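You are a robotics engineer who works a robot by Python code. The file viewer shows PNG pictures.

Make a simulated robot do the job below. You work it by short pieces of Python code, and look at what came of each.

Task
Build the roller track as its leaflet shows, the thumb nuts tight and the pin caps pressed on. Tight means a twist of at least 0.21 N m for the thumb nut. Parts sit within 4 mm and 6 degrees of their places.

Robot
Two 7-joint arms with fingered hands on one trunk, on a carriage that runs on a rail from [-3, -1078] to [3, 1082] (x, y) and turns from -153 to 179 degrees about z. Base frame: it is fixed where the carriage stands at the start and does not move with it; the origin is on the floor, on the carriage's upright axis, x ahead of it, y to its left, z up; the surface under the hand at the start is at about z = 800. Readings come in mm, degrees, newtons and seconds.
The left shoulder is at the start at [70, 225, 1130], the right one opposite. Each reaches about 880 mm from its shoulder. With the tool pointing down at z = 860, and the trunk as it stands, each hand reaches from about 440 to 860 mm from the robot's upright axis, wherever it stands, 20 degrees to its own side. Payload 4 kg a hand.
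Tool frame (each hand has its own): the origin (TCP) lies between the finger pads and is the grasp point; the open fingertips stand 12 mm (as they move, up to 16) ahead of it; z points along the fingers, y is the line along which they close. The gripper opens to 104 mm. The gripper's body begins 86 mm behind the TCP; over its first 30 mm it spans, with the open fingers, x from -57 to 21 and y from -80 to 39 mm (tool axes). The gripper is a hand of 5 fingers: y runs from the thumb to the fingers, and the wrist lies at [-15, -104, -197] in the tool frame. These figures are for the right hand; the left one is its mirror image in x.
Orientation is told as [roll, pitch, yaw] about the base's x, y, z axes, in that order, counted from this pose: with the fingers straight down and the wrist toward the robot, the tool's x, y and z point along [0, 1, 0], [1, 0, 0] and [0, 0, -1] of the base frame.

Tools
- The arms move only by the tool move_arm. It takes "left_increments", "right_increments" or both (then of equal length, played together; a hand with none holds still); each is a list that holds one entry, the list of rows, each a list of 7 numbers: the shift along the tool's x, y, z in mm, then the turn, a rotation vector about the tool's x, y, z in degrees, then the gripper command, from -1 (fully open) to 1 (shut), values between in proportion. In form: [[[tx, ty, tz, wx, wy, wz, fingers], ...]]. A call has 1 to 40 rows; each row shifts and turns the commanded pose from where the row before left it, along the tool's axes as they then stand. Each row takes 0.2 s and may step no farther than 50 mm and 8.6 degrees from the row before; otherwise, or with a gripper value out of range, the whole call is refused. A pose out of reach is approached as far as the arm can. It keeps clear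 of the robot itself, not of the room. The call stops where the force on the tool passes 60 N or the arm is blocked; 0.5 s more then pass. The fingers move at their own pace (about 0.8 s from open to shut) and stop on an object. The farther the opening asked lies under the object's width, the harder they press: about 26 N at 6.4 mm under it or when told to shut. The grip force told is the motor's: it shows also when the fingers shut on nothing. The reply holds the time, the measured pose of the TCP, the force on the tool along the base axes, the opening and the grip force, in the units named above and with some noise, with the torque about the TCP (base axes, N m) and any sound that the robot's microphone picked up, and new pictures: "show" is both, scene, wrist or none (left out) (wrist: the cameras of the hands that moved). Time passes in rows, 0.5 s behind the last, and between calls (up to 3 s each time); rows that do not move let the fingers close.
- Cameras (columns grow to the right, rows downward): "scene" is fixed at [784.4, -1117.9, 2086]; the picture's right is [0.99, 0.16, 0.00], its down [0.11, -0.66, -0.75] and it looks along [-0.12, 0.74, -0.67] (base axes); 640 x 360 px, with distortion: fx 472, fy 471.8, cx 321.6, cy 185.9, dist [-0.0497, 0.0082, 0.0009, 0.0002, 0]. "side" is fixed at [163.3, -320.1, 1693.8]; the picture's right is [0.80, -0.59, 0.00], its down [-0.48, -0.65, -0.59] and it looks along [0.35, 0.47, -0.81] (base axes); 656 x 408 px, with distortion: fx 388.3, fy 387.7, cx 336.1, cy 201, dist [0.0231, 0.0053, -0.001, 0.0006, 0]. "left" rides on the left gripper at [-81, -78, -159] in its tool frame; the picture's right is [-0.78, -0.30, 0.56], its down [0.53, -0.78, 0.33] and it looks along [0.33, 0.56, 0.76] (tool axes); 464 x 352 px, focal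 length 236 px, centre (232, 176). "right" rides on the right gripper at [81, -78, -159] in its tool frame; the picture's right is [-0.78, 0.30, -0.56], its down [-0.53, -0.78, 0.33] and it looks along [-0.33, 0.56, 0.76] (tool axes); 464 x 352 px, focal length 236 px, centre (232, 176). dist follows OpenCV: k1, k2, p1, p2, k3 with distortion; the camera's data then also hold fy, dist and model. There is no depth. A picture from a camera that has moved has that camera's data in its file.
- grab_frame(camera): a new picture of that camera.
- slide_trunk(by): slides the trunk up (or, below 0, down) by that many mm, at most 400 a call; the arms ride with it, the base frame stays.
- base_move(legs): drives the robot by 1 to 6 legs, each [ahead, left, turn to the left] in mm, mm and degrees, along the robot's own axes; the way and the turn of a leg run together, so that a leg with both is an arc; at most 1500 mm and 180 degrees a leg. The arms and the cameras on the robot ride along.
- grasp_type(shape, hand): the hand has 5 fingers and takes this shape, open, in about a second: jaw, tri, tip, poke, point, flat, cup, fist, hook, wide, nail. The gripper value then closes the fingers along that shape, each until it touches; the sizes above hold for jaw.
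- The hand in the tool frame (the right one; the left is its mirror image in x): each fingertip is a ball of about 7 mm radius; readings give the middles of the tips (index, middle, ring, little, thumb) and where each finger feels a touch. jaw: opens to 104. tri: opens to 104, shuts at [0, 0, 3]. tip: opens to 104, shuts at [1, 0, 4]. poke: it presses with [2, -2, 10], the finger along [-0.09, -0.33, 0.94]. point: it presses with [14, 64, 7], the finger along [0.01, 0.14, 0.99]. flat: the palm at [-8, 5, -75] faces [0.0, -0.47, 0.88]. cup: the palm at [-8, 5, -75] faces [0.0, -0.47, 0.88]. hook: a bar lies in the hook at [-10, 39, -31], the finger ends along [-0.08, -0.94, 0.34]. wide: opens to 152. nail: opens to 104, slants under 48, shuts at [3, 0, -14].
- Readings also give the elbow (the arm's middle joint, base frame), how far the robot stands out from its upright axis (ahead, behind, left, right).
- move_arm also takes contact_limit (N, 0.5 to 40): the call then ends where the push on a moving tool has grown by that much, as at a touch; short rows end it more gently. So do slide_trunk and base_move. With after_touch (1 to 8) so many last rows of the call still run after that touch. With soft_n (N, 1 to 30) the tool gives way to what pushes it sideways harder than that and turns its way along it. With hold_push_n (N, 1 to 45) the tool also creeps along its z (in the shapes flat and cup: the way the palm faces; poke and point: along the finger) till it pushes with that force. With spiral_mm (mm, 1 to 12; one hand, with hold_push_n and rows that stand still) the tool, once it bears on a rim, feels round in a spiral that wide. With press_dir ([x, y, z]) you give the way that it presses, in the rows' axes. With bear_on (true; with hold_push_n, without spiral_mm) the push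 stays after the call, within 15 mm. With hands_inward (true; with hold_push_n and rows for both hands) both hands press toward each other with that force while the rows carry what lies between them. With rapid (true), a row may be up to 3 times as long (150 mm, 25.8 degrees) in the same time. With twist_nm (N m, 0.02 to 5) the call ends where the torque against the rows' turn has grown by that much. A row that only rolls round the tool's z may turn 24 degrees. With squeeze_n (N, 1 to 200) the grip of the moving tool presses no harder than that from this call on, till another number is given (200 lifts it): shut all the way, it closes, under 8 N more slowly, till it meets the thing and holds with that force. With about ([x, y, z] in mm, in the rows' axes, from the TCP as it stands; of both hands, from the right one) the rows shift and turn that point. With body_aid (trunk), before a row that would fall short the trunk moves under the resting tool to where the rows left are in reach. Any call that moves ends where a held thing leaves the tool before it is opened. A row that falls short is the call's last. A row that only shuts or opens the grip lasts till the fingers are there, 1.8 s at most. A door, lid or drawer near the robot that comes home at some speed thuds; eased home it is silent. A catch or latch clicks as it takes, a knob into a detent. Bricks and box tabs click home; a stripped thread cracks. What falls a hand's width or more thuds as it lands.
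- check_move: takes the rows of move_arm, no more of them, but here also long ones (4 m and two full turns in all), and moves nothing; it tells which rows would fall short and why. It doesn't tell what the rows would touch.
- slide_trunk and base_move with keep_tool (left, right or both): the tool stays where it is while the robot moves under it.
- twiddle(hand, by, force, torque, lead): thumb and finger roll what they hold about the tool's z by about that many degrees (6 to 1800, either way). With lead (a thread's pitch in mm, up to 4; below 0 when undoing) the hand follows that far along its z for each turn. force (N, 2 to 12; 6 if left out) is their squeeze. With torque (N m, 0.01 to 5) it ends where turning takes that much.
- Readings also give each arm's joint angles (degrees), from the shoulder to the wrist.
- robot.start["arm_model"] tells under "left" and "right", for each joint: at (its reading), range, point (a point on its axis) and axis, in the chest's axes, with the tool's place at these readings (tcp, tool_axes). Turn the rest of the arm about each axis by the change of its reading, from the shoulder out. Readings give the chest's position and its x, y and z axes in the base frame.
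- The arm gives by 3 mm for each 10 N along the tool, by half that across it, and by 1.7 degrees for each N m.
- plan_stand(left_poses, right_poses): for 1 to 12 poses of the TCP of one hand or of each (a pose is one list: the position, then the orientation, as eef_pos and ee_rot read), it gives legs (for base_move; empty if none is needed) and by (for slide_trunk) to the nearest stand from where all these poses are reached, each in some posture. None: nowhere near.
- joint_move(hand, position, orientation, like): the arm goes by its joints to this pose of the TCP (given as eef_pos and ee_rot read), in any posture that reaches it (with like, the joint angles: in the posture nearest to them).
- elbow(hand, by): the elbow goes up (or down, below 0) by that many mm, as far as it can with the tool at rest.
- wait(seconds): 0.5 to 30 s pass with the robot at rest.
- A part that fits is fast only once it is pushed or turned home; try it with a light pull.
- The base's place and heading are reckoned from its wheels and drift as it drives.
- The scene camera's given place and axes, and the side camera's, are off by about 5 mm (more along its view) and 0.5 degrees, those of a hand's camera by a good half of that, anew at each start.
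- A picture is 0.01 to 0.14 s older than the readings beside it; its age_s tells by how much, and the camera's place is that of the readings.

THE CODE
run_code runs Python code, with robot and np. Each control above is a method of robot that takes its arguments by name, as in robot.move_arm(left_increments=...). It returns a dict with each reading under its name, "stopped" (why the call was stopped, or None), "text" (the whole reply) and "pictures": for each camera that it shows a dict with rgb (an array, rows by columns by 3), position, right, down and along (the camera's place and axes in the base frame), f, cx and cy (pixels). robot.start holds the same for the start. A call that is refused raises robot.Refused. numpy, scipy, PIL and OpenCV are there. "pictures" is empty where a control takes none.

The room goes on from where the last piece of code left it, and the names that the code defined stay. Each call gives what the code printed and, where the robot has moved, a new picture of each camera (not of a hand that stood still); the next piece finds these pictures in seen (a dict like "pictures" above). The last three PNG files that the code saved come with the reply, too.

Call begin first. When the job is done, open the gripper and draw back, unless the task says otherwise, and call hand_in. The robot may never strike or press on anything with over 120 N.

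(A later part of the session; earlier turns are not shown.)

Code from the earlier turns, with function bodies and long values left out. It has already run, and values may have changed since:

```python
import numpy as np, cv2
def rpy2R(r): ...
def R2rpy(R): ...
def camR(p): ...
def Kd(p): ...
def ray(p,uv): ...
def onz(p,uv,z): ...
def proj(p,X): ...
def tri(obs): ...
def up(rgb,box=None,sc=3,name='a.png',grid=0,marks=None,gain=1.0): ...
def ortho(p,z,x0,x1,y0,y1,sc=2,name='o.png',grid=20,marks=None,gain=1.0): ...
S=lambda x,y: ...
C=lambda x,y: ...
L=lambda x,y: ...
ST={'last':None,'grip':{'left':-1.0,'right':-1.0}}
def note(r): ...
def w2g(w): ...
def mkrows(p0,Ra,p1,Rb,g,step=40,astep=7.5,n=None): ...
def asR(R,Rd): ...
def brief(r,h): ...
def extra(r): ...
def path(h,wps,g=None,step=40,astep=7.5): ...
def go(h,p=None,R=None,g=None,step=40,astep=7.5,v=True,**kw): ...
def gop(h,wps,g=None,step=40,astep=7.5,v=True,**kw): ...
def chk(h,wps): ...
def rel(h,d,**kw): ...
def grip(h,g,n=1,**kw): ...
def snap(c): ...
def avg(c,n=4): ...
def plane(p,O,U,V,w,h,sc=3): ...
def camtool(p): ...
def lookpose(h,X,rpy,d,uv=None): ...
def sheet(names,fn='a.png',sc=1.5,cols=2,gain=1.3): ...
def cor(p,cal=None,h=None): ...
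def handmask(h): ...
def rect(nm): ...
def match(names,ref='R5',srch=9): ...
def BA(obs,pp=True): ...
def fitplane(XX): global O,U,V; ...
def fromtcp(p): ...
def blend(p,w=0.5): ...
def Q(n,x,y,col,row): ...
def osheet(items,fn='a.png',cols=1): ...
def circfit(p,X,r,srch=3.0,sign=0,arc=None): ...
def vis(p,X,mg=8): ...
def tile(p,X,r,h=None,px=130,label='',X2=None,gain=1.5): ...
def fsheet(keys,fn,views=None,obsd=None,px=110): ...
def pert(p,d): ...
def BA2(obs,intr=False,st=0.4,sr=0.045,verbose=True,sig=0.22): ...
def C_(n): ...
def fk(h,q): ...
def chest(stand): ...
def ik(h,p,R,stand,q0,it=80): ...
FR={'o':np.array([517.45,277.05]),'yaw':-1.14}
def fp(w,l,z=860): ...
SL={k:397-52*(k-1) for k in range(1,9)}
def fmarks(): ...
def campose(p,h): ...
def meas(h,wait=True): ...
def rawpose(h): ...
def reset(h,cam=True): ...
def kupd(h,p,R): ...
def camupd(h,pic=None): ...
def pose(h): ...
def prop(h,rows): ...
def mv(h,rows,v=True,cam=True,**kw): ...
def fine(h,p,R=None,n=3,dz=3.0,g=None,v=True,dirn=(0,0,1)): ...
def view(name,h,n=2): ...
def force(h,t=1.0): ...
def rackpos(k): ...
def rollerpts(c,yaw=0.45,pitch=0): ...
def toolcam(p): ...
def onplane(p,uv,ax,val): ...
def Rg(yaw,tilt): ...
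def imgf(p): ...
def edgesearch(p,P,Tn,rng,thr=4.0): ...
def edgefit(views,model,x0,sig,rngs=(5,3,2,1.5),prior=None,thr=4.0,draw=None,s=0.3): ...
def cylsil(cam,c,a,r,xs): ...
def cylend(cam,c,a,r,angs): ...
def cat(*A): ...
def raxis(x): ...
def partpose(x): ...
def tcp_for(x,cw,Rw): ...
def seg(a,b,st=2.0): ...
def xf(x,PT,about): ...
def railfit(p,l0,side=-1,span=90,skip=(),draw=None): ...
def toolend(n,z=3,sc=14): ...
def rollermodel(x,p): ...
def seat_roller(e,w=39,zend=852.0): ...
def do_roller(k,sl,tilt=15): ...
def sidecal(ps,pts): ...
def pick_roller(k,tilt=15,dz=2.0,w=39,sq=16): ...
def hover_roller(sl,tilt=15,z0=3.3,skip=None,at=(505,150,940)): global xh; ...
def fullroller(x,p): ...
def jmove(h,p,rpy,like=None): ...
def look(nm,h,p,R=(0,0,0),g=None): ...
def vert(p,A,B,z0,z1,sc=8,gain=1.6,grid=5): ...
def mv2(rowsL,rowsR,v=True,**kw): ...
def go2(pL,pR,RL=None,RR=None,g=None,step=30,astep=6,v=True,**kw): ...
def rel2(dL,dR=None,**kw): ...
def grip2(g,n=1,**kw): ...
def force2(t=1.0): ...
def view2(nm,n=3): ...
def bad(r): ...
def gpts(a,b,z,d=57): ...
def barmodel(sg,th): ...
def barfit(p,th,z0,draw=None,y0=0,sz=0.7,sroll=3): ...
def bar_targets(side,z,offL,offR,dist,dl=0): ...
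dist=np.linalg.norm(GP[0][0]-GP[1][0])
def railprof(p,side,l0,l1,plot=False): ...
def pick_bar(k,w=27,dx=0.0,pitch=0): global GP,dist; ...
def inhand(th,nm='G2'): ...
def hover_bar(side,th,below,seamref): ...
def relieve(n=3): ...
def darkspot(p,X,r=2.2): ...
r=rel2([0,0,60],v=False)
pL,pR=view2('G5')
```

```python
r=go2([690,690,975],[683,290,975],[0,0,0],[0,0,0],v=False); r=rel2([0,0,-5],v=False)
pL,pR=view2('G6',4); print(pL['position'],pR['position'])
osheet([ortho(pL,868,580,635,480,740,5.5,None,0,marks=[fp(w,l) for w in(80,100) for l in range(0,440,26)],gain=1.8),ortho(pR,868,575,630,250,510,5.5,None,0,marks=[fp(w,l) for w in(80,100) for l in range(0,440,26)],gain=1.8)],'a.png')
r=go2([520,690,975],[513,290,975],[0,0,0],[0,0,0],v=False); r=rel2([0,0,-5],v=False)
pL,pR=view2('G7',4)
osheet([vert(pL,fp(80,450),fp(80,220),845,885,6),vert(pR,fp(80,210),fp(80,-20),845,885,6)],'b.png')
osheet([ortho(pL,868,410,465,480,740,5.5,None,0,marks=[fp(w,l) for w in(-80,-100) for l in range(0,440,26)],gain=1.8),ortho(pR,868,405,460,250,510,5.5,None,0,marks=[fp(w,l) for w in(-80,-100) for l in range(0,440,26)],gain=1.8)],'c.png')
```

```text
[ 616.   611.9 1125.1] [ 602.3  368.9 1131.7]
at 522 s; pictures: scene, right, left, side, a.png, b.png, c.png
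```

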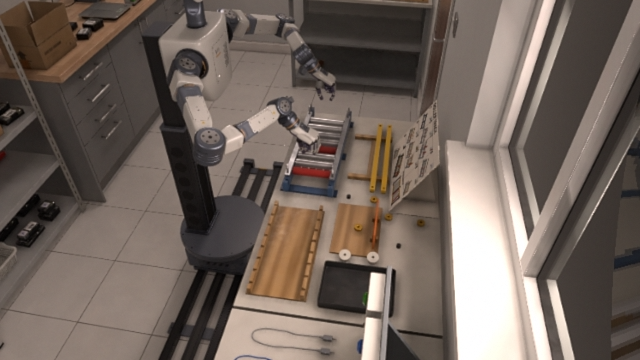

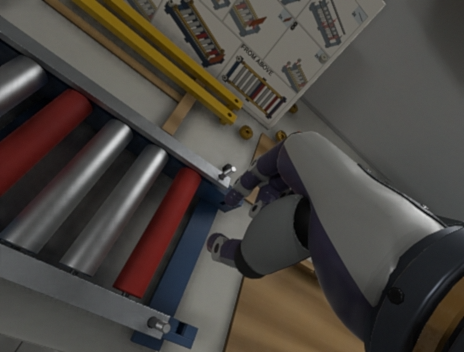

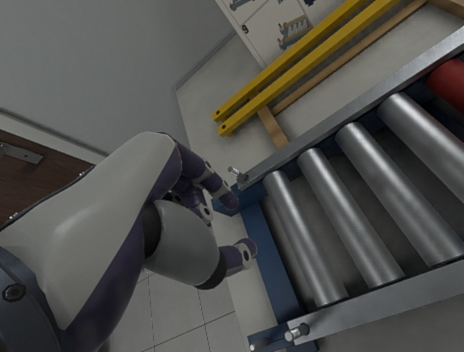

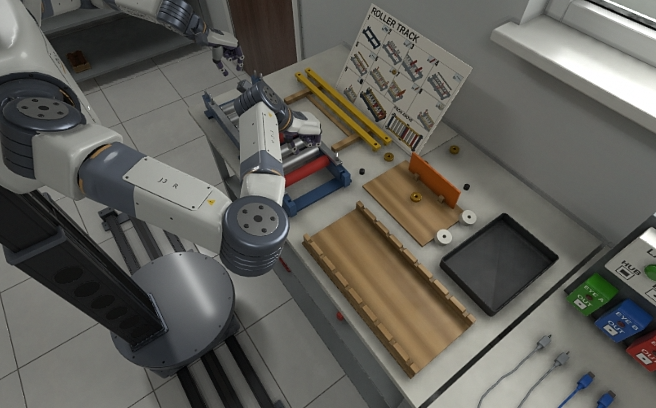

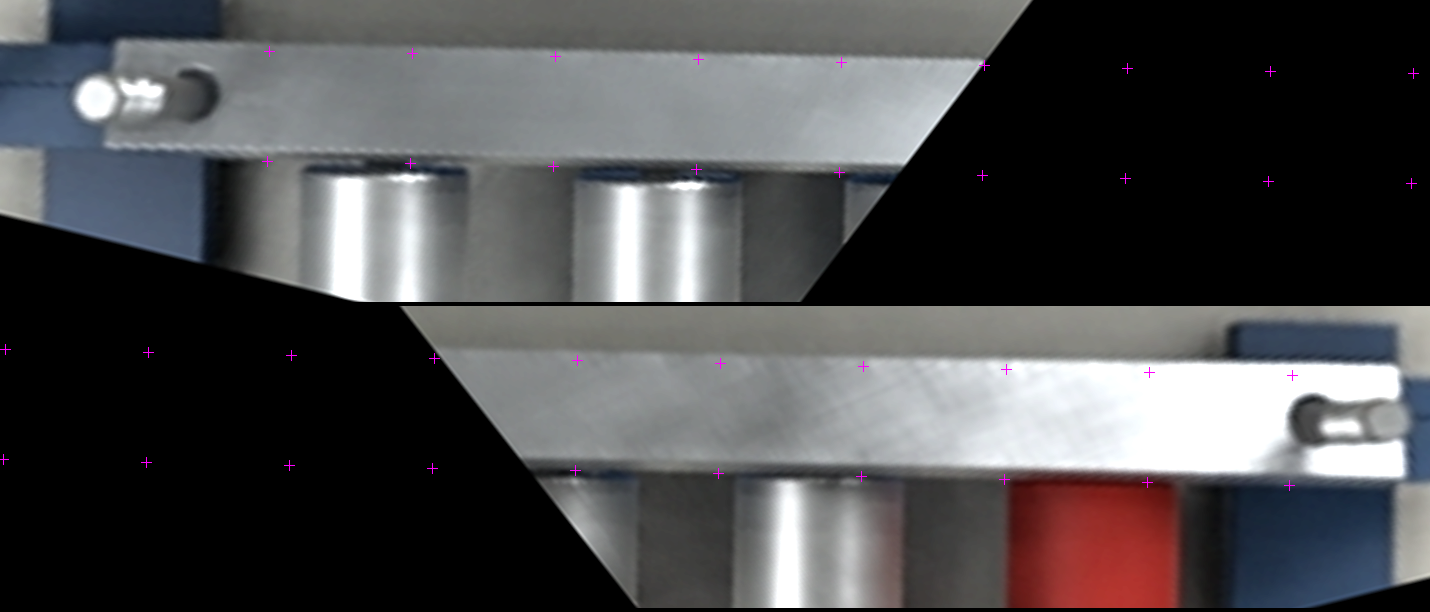

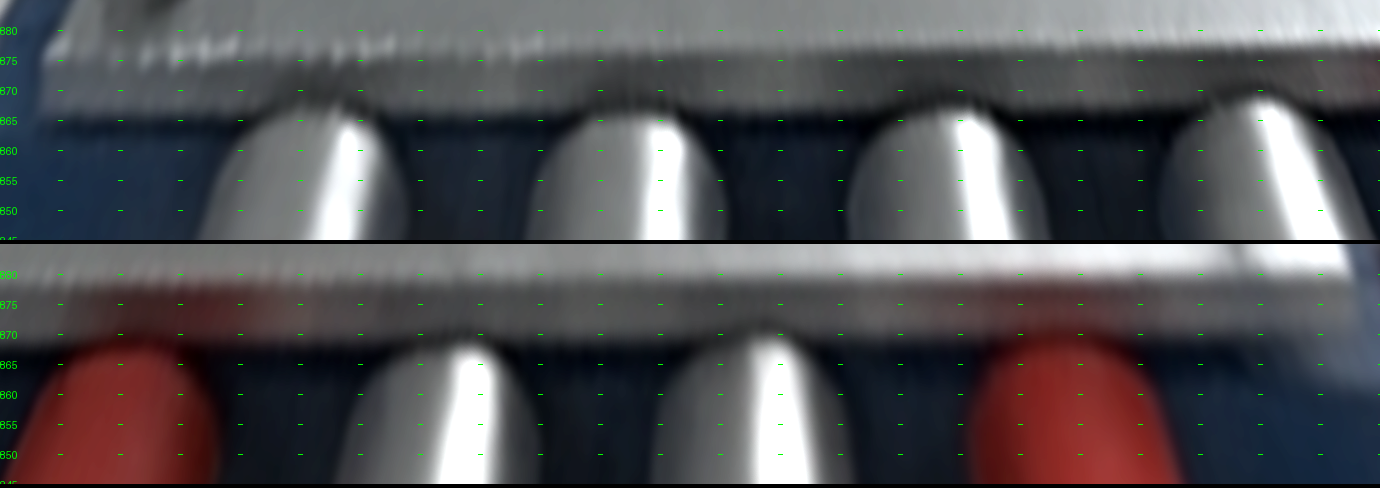

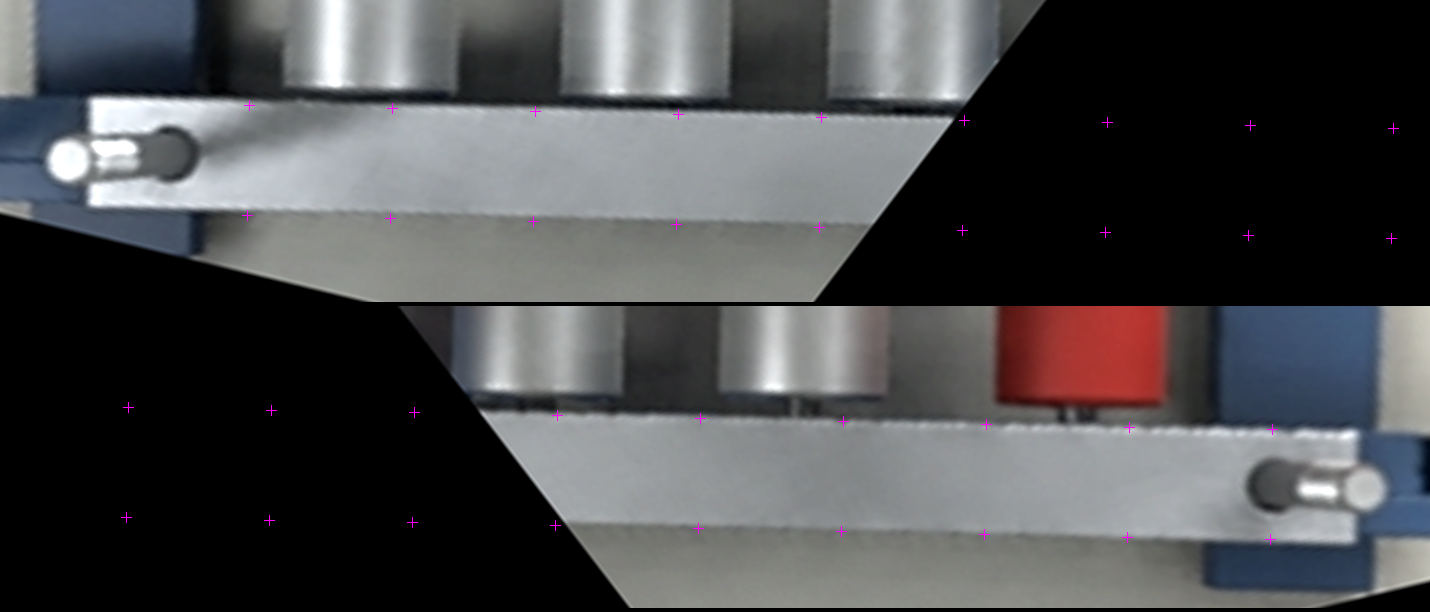

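```python
r=go2([520,800,1020],[517,400,985],[0,0,0],[0,0,0],v=False); r=rel2([0,0,-5],v=False)
p8=view('G8R','right',4); print(p8['position'])
def endgaps(p,side,ks):
    out={}
    for k in ks:
        def m(x,q):
            a=fp(1,0)-fp(0,0); c=fp(side*78+x[0],SL[k],853.3); return cylend(q['position'],c,a,15.6,np.r_[np.arange(-65,-24,5),np.arange(25,66,5)])
        x,info=edgefit([p],m,[0],[3],rngs=(3,2,1.5),thr=3); out[k]=round(float(x[0]),1)
    return out
print('shift toward far side:',endgaps(C_('G7L'),-1,(1,2,3)),endgaps(p8,-1,(3,4,5,6)),endgaps(C_('G7R'),-1,(6,7,8)))
print('far ends:',endgaps(C_('G6L'),1,(1,2)),endgaps(C_('G6R'),1,(6,7,8)))
ortho(p8,868,410,465,340,600,5.5,'a.png',0,marks=[fp(w,l) for w in(-80,-100) for l in range(7,440,26)],gain=1.8)
chk('right',[([518,310,950],[0,0,88.9]),([518,310,856],[0,0,88.9]),([518,414,856],[0,0,88.9])])
```

```text
[ 437.5  480.5 1140.9]
shift toward far side: {1: -1.0, 2: -1.3, 3: -1.4} {3: 0.0, 4: -1.7, 5: -1.8, 6: -2.1} {6: -1.4, 7: -1.6, 8: -1.9}
far ends: {1: -0.4, 2: -0.7} {6: 0.4, 7: 1.1, 8: 3.9}
every row is in reach
right fingertips at the last pose, as now bent (base frame): [[518.0, 434.0, 852.0], [526.0, 410.0, 903.0], [542.0, 407.0, 913.0], [554.0, 405.0, 919.0], [517.0, 393.0, 853.0]]
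at 525 s; pictures: scene, right, left, side, a.png
```

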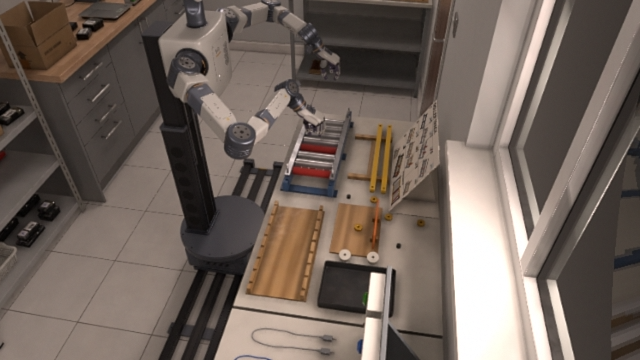

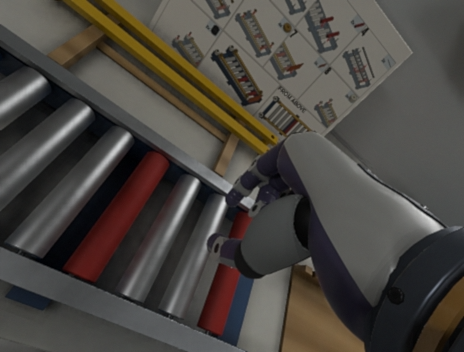

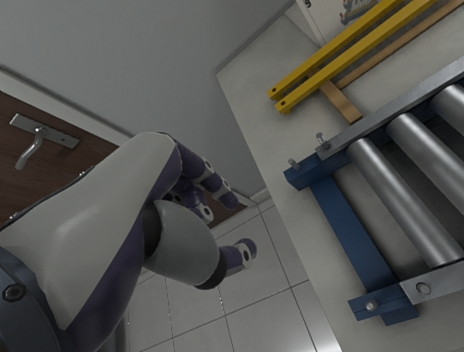

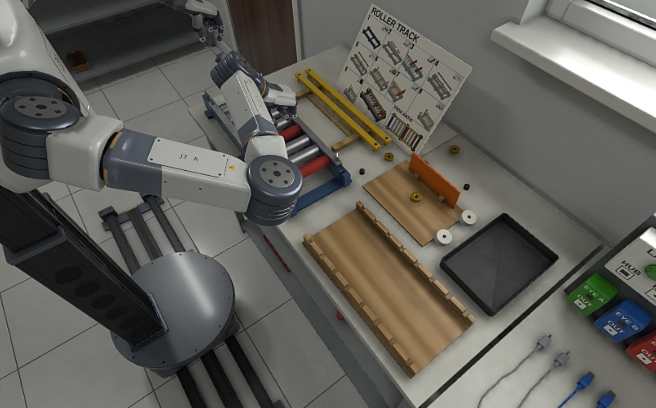

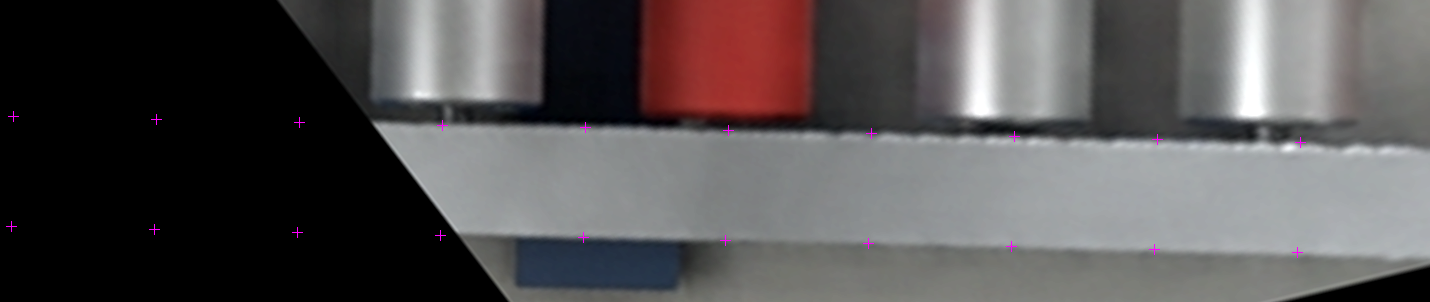

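```python
def nudge(k,d):
    Rn=[0,0,90+FR['yaw']]; c=fp(0,SL[k],858.5)
    r=go('right',[c[0],c[1],max(940,pose('right')[0][2]-30)],Rn,g=w2g(36),v=False); assert not bad(r)
    r=fine('right',c+[0,0,22],Rn,n=2)
    r=go('right',c,Rn,step=3,contact_limit=4); 
    p0=view('N0','right',3)
    r=grip('right',1,squeeze_n=8); r=grip('right',1,2,v=False)
    r=rel('right',[-d,0.02*d,0],step=0.7,contact_limit=6); print(force('right'))
    r=grip('right',w2g(36),v=False); r=rel('right',[0,0,25],step=5,contact_limit=4); assert not bad(r)
    p1=view('N1','right',3)
    r=rel('right',[0,0,60],v=False)
    y=c[1]; mk=[fp(w,l) for w in(-80,-100) for l in range(7,440,26)]
    osheet([ortho(p,860,420,460,y-80,y+80,8,None,0,marks=mk,gain=1.8) for p in(p0,p1)],'a.png')
    up(snap('side'),(200,70,380,220),6,'b.png',gain=1.2)
nudge(8,2.5)
```

```text
fine right est [518.  310.1 880.8] [0.01, -0.03, 88.71] F [0.1, 0.7, -0.2] w 37.2
t=531.8 right pos=[516.6, 309.5, 859.8] rot=[0.1, -0.1, 88.6] F=[1.0, 0.1, -0.1] T=[0.03, -0.02, 0.03] w=37.2 gf=0.0 stop=None est [517.9 310.  858.9] 
t=533.7 right pos=[516.5, 309.3, 859.7] rot=[0.1, -0.1, 88.6] F=[0.2, 0.0, 0.7] T=[-0.02, 0.0, -0.01] w=28.5 gf=8.3 stop=None est [517.9 310.  858.9] left_mean force: [0.09, -0.18, -0.05] | right_mean force: [0.14, 0.28, 0.17] | right_touch: [[1.8, 16.0, 3.0], -, -, -, [0.4, -14.3, 4.3]]
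t=535.3 right pos=[516.2, 309.4, 859.1] rot=[0.1, -0.1, 88.6] F=[0.6, 0.3, 0.0] T=[-0.03, 0.0, -0.05] w=28.5 gf=8.0 stop=None est [515.5 309.7 858.9] right_touch: [[0.9, 16.3, 4.1], -, -, -, [-0.5, -15.4, 3.9]]
[0.6 0.4 0.5]
t=539.2 right pos=[516.0, 310.4, 884.7] rot=[0.1, -0.1, 88.6] F=[0.0, -0.5, 0.6] T=[-0.03, -0.02, 0.01] w=36.2 gf=0.1 stop=None est [515.6 309.7 884.1]
at 541 s; pictures: scene, right, side, a.png, b.png
```

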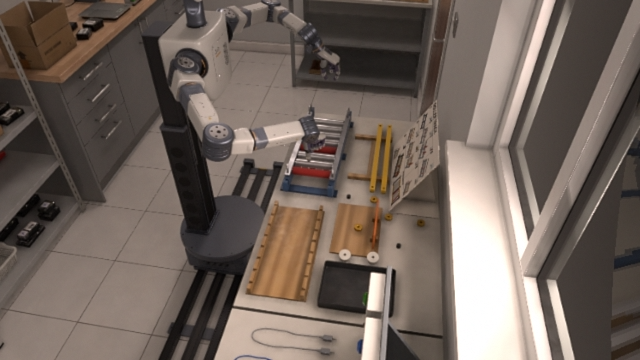

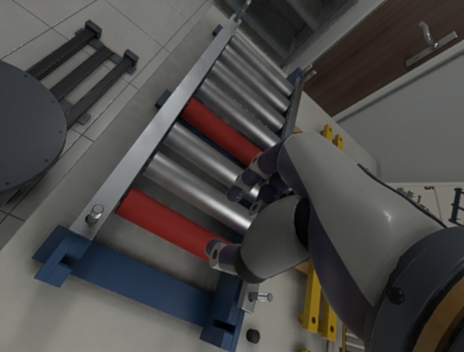

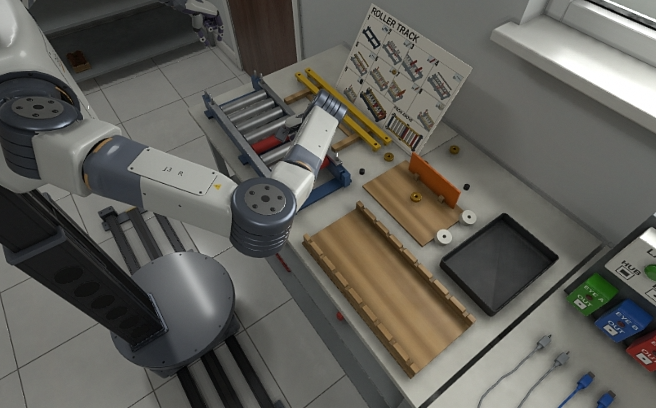

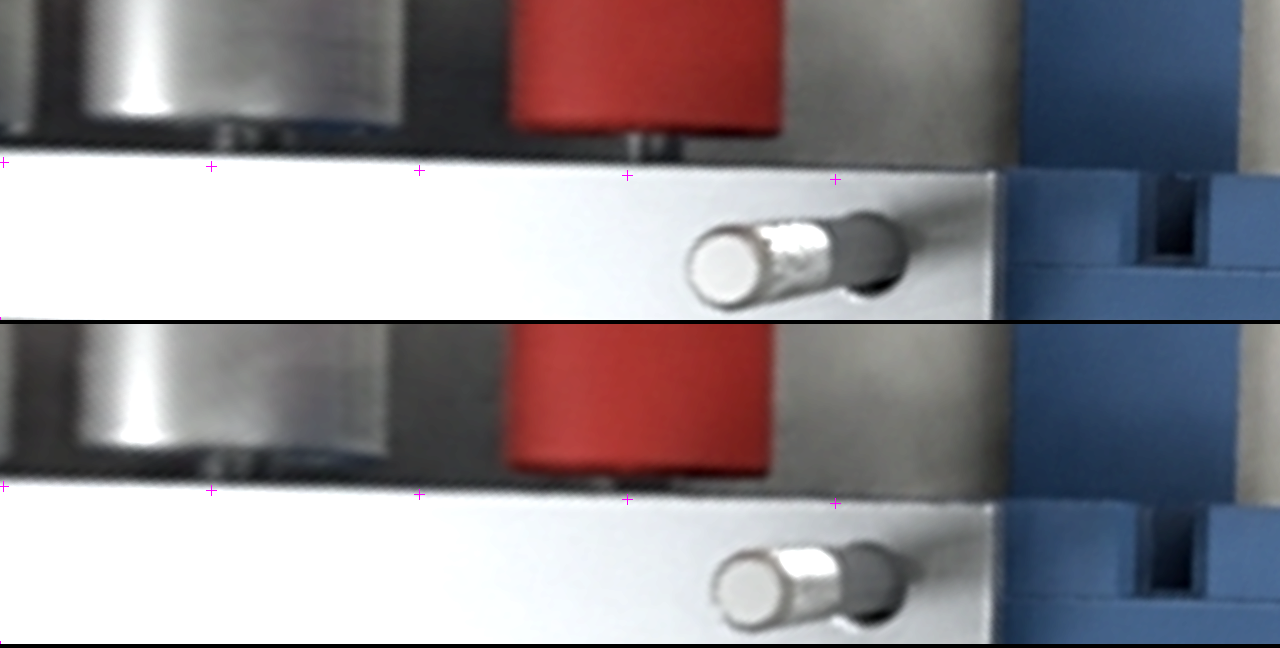

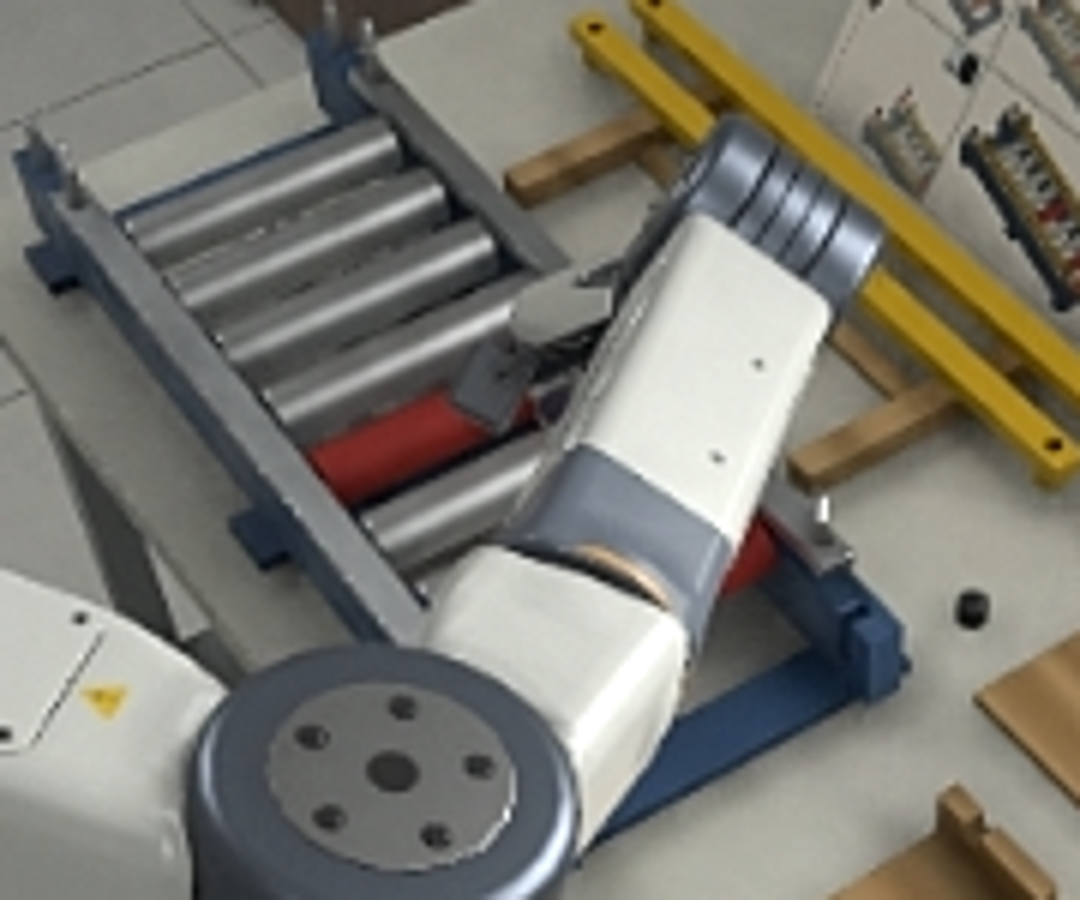

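```python
nudge(7,2.6)
```

```text
fine right est [519.2 361.9 880.7] [-0.01, 0.02, 88.91] F [0.7, -0.4, -0.9] w 36.8
t=545.5 right pos=[520.5, 361.8, 857.7] rot=[0.0, 0.0, 88.9] F=[-0.2, -0.8, 0.7] T=[-0.01, 0.01, -0.04] w=36.4 gf=0.0 stop=None est [519.3 362.1 858.2] right_touch: [[0.1, 38.5, -11.5], -, -, -, -]
t=547.0 right pos=[520.5, 362.1, 857.7] rot=[0.0, 0.0, 89.0] F=[0.4, 0.8, 0.3] T=[0.03, 0.02, 0.01] w=25.9 gf=8.6 stop=None est [519.3 362.1 858.2] left_mean force: [0.33, 0.17, 0.1] | right_mean force: [-0.08, 0.2, 0.39] | right_touch: [[-0.1, 15.5, 3.5], -, -, -, [-1.1, -16.0, 2.4]]
t=549.0 right pos=[518.1, 362.7, 857.7] rot=[0.0, 0.0, 88.9] F=[1.6, 0.7, 1.1] T=[-0.01, 0.01, -0.03] w=24.5 gf=8.0 stop=None est [516.9 362.2 858. ] right_touch: [[-0.5, 15.7, 3.9], -, -, -, [-0.2, -16.5, 3.0]]
[1.1 0.6 2. ]
t=552.9 right pos=[516.9, 363.6, 882.9] rot=[0.0, 0.1, 89.0] F=[-0.3, -0.2, -0.2] T=[0.02, 0.03, 0.02] w=36.7 gf=0.1 stop=None est [516.8 362.5 883. ]
at 554 s; pictures: scene, right, side, a.png, b.png
```

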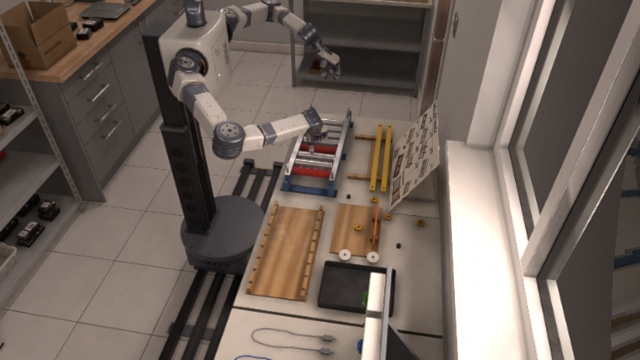

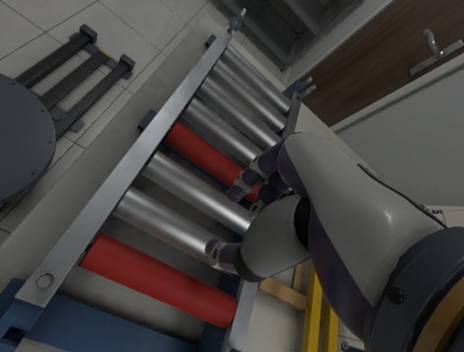

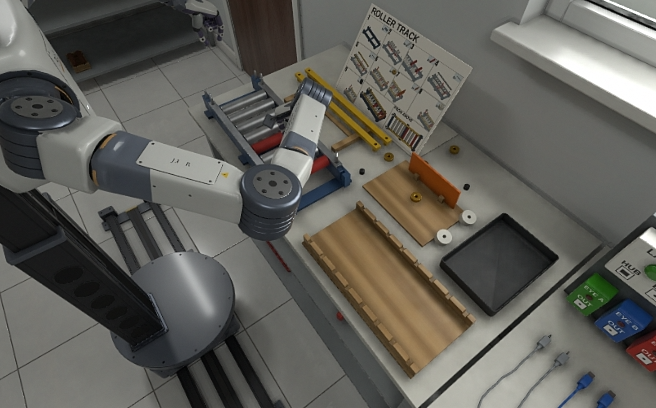

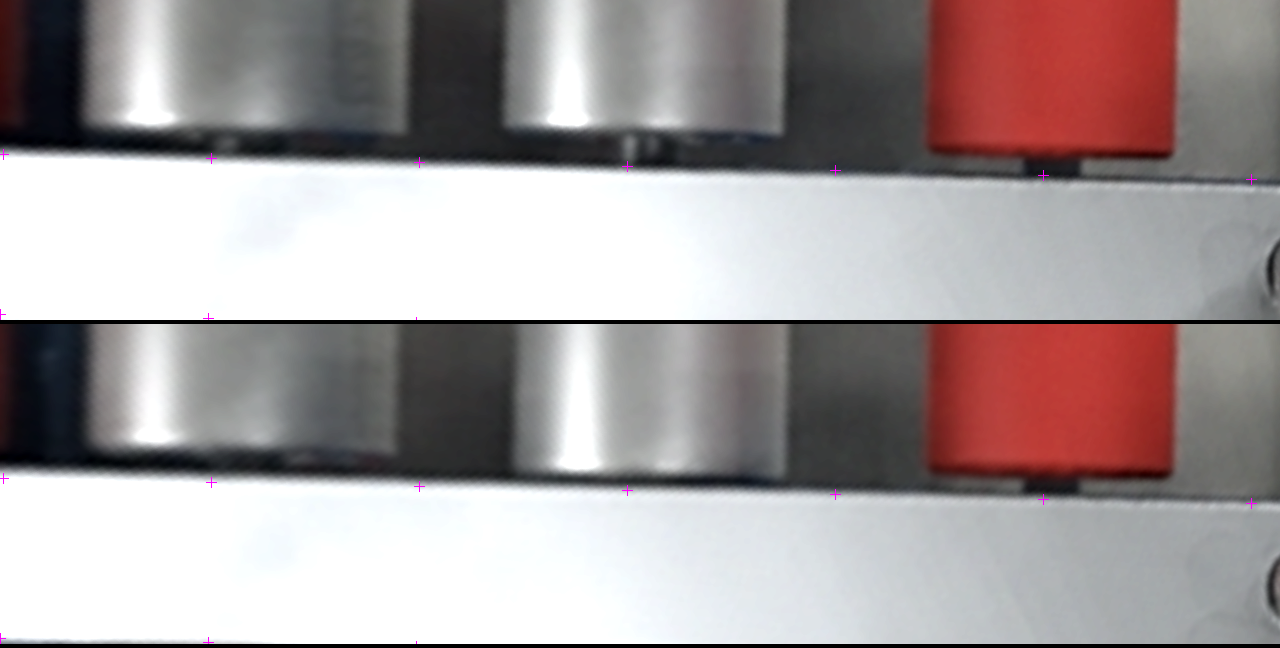

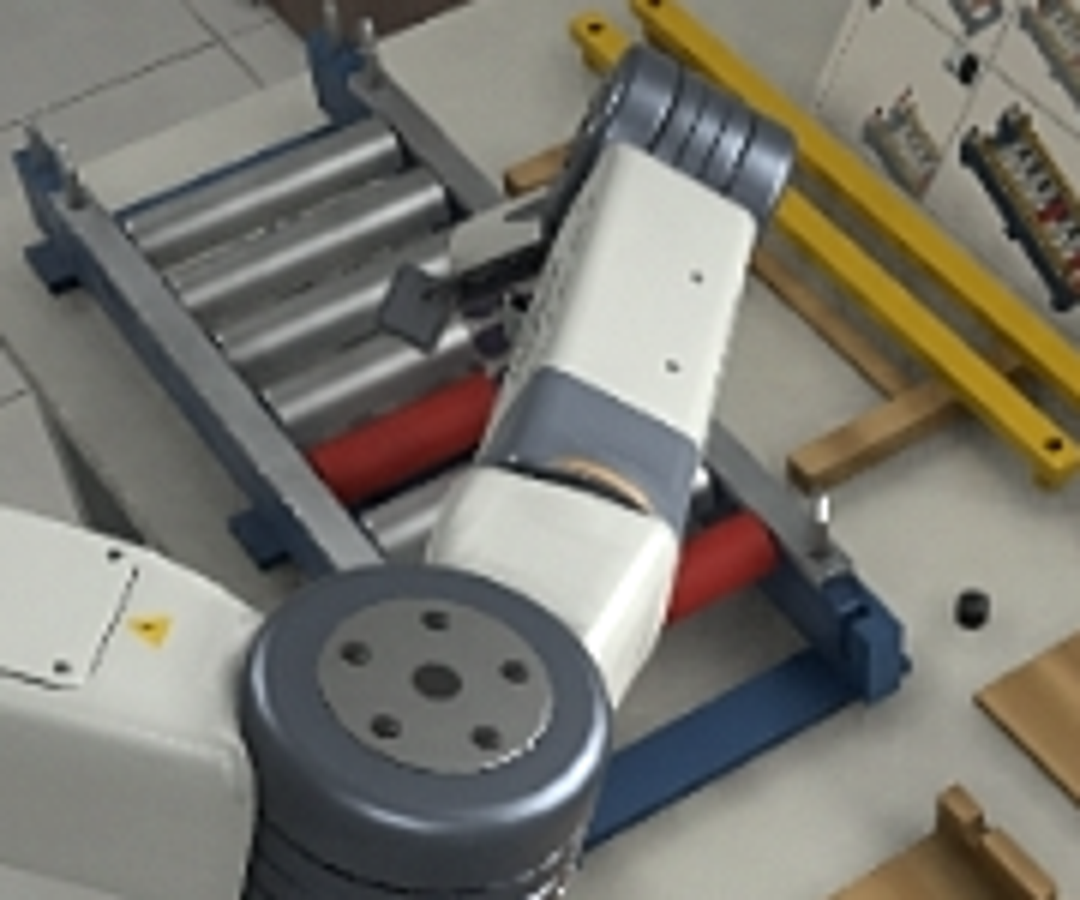

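```python
nudge(4,2.4)
r=go('right',[513,290,975],[0,0,0],v=False); r=go('left',[520,690,975],[0,0,0],v=False); r=rel2([0,0,-5],v=False)
pL,pR=view2('G7',4)
osheet([vert(pL,fp(80,450),fp(80,220),845,885,6),vert(pR,fp(80,210),fp(80,-20),845,885,6)],'c.png')
```

```text
fine right est [522.  517.7 880.3] [-0.18, 0.03, 88.7] F [0.4, -0.8, -0.6] w 36.7
t=559.8 right pos=[520.6, 518.1, 860.6] rot=[0.1, 0.0, 89.1] F=[0.2, -0.2, -0.7] T=[-0.01, 0.02, 0.02] w=36.7 gf=0.1 stop=None est [521.8 517.9 858.9] 
t=561.6 right pos=[520.7, 518.0, 861.0] rot=[0.1, 0.0, 89.1] F=[0.2, -1.1, 1.3] T=[0.02, 0.03, -0.01] w=27.3 gf=8.3 stop=None est [521.8 517.9 858.9] left_mean force: [0.06, 0.03, 0.2] | right_mean force: [-0.04, -0.43, 0.25] | right_touch: [[0.3, 16.0, 5.3], -, -, -, [0.3, -16.1, 4.5]]
t=563.5 right pos=[518.6, 519.0, 860.2] rot=[0.1, 0.1, 89.1] F=[1.1, -0.8, 0.1] T=[-0.03, -0.01, 0.0] w=27.1 gf=7.8 stop=None est [519.3 518.2 859.2] right_touch: [[0.3, 15.5, 4.4], -, -, -, [0.5, -15.5, 3.7]]
[ 0.5 -1.1  0.4]
t=567.4 right pos=[518.7, 518.7, 885.4] rot=[0.1, 0.1, 89.1] F=[-0.3, -0.4, 0.0] T=[0.0, 0.02, -0.02] w=35.9 gf=0.0 stop=None est [519.2 518.4 884.4]
at 574 s; pictures: scene, right, left, side, a.png, b.png, c.png
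```

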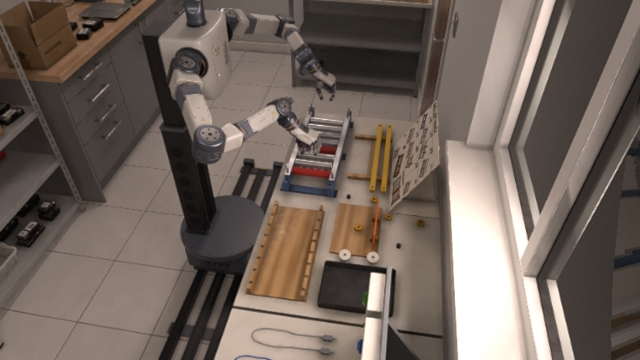

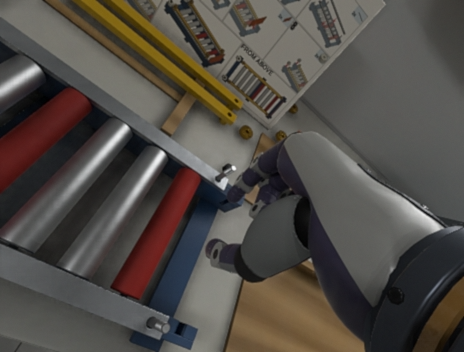

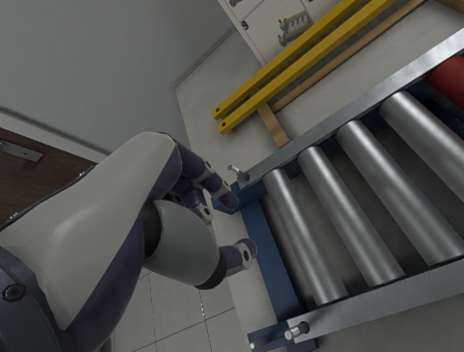

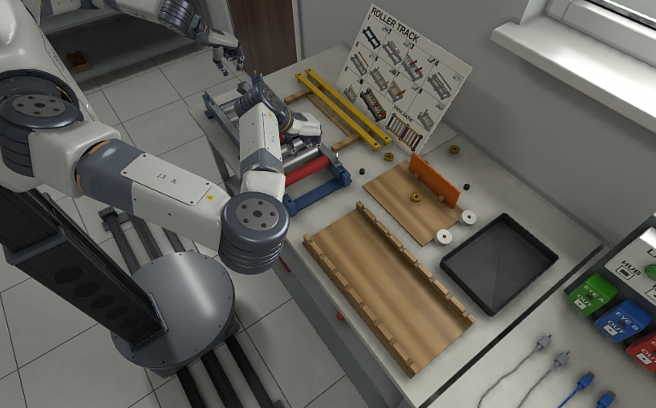

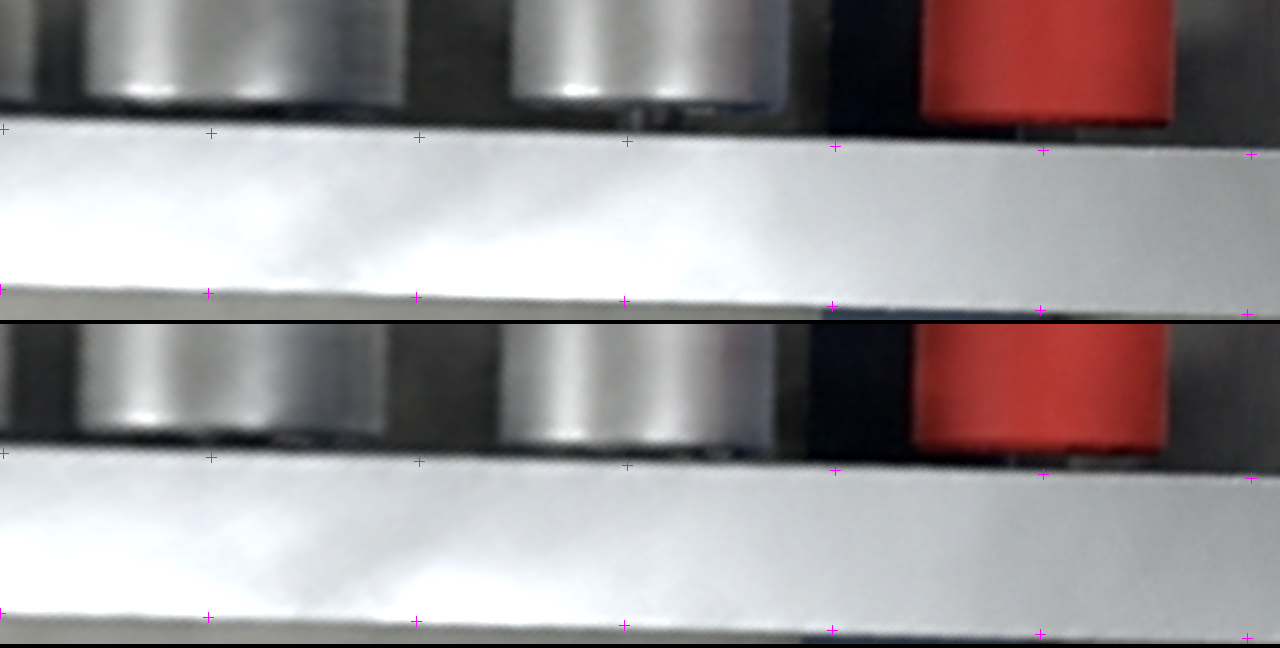

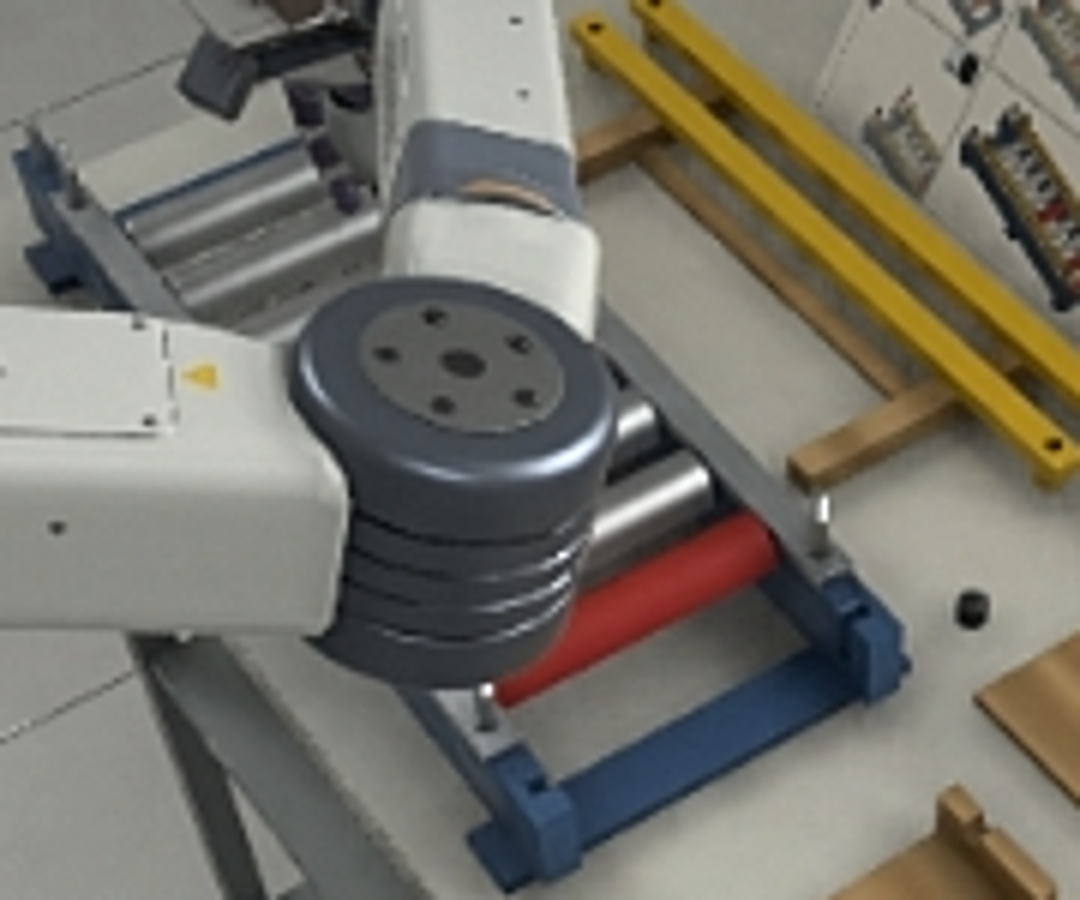

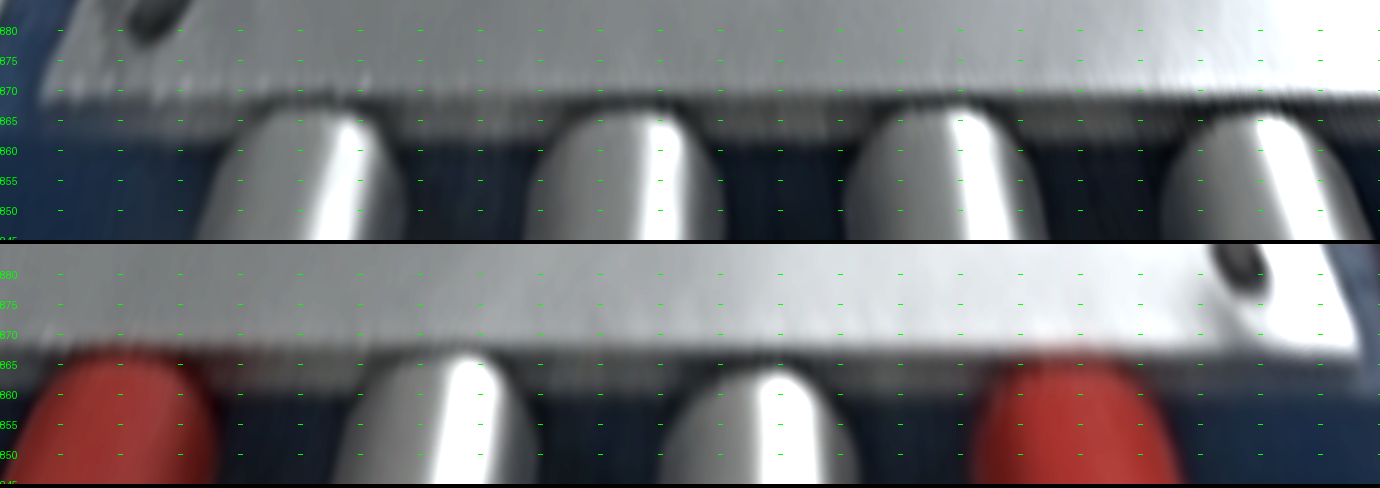

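```python
pick_bar('y2',w=26,dx=-0.3)
def inhand(th,nm='G2',y0=(0,0)):
    ps=view2(nm); out=[]
    for p,y in zip(ps,y0):
        c=[barfit(p,th,3,sz=.4,sroll=2,y0=y+d) for d in(-1.5,0,1.5)]; out.append(max(c,key=lambda a:a[1]['inl']-10*a[1]['med']))
    print('in hand',[(np.round(x,2).tolist(),i['inl']) for x,i in out]); return ps,[x for x,i in out]
ps,xs=inhand(12); print(ST['last']['left_touch'],ST['last']['right_touch'])
```

```text
[2.03, 31.07, -0.11, -0.1, -0.04] 96
[0.03, 31.59, -0.15, 0.11, -0.03] 96
left est [769.9 663.  827.2] rot [0.1, -0.2, 0.0] F [0.5, 0.3, 0.6] w 27.3 gf 0.1 None
right est [767.4 346.  826.7] rot [-0.4, -0.1, 0.1] F [-0.2, 0.3, 0.3] w 27.2 gf 0.0 None
dist 317.0752147434564 centre off -0.3402446482915593
left est [769.7 663.  827.2] rot [0.1, -0.2, 0.0] F [-0.1, -0.6, 0.5] w 16.8 gf 14.8 [[-0.8, 9.4, 4.9], None, None, None, [-0.4, -11.6, 2.2]]
right est [767.4 346.  826.7] rot [-0.4, -0.1, 0.1] F [-0.1, 1.2, -0.1] w 17.4 gf 14.6 [[0.5, 11.0, 2.9], None, None, None, [-0.4, -9.0, 3.1]]
(array([ 0.2,  0.6, -1. ]), array([-0.1, -0.7, -0.7]))
in hand [([-0.64, 3.31, -0.11, -0.29, 0.38], 94), ([1.49, 2.99, 0.17, 0.03, -0.03], 96)]
[[-0.9, 9.4, 4.3], None, None, None, [-0.1, -10.8, 1.7]] [[-0.2, 10.7, 3.5], None, None, None, [0.0, -9.2, 3.0]]
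at 590 s; pictures: scene, right, left, side
```

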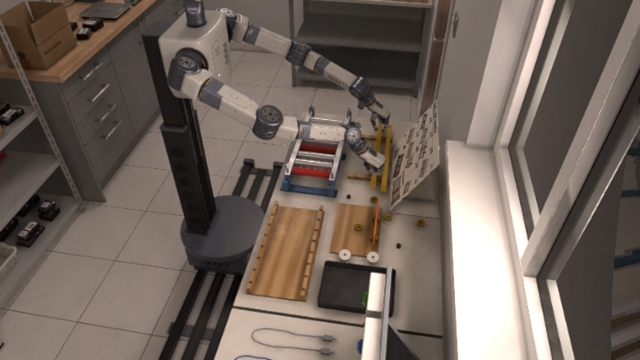

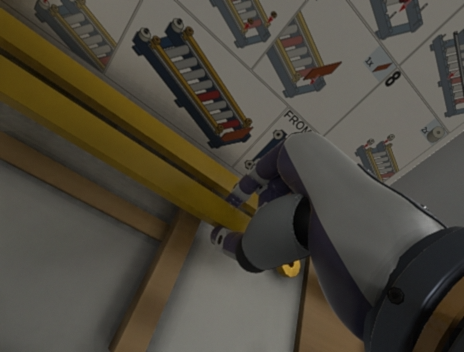

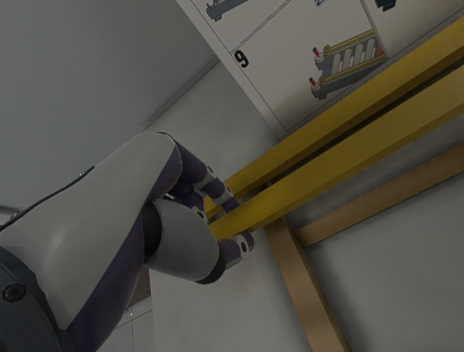

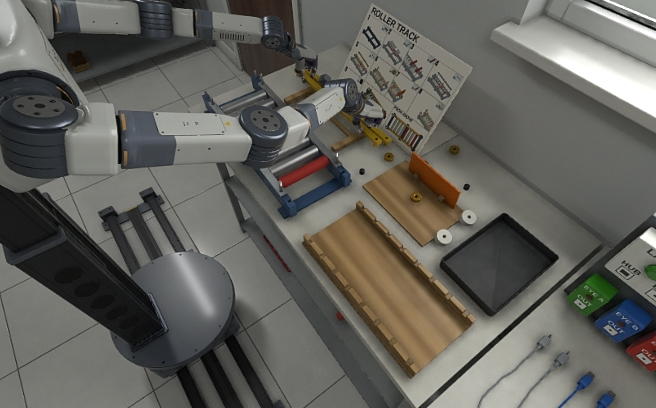

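```python
def hover_bar(side,th,below,dl=0,dxs=(0,0)):
    zt=908+below+6
    r=rel2([-8,0,zt+15-pose('left')[0][2]],step=15,v=False); assert not bad(r)
    a,b,ry=bar_targets(side,zt,0,0,dist,dl)
    r=go2(a+[0,0,15],b+[0,0,15],ry,ry,step=20,v=False); assert not bad(r)
    ps,xs=inhand(th); off=[x[0]-(below-3)*np.sin(np.radians((xs[0][4]+xs[1][4])/2))-d for x,d in zip(xs,dxs)]
    a,b,ry=bar_targets(side,zt,*off,dist,dl)
    for dz in (10,5,0): r=go2(a+[0,0,dz],b+[0,0,dz],ry,ry,v=dz==0)
    print(force2()); ps,xs=inhand(th,'G4'); off=[x[0]-(below-3)*np.sin(np.radians((xs[0][4]+xs[1][4])/2))-d for x,d in zip(xs,dxs)]
    a,b,ry=bar_targets(side,zt,*off,dist,dl)
    print('map error L',pose('left')[0]-a,'R',pose('right')[0]-b)
    x0=405 if side=='N' else 580; sg=1 if side=='F' else -1; mk=[fp(sg*w,l) for w in(80,100) for l in range(7,440,26)]
    osheet([ortho(ps[0],868,x0,x0+65,500,760,5,None,0,marks=mk,gain=1.8),ortho(ps[1],868,x0-5,x0+60,230,490,5,None,0,marks=mk,gain=1.8)],'a.png')
    up(snap('side'),(200,50,380,220),6,'b.png',gain=1.2)
    return a,b
a,b=hover_bar('N',12,21,dl=-0.55-0.34,dxs=(0,0.4))
osheet([vert(C_('G4L'),fp(-100,400),fp(-100,220),845,880,6),vert(C_('G4R'),fp(-100,210),fp(-100,30),845,880,6)],'c.png')
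```

```text
in hand [([-0.23, 3.13, -0.18, -0.09, 1.44], 93), ([1.53, 3.03, 0.23, 0.03, 0.87], 91)]
left est [436.1 651.2 934.7] rot [-0.1, -0.1, -1.2] F [0.0, 0.0, -0.6] w 15.7 gf 15.0 [[-0.3, 9.9, 3.6], None, None, None, [0.8, -9.6, 2.7]]
right est [428.3 334.1 934.9] rot [0.4, 0.2, -1.1] F [-0.1, -1.1, 0.4] w 17.5 gf 14.9 [[0.4, 11.5, 3.6], None, None, None, [-0.6, -9.6, 3.1]]
(array([ 0.1,  0.7, -0.9]), array([-0.1, -0.7, -0.8]))
in hand [([-0.47, 3.06, -0.13, -0.04, 2.21], 85), ([1.38, 3.05, -0.16, 0.08, 1.37], 85)]
map error L [-0.3  0.  -0.3] R [-0.  -0.2 -0.1]
at 601 s; pictures: scene, right, left, side, a.png, b.png, c.png
```

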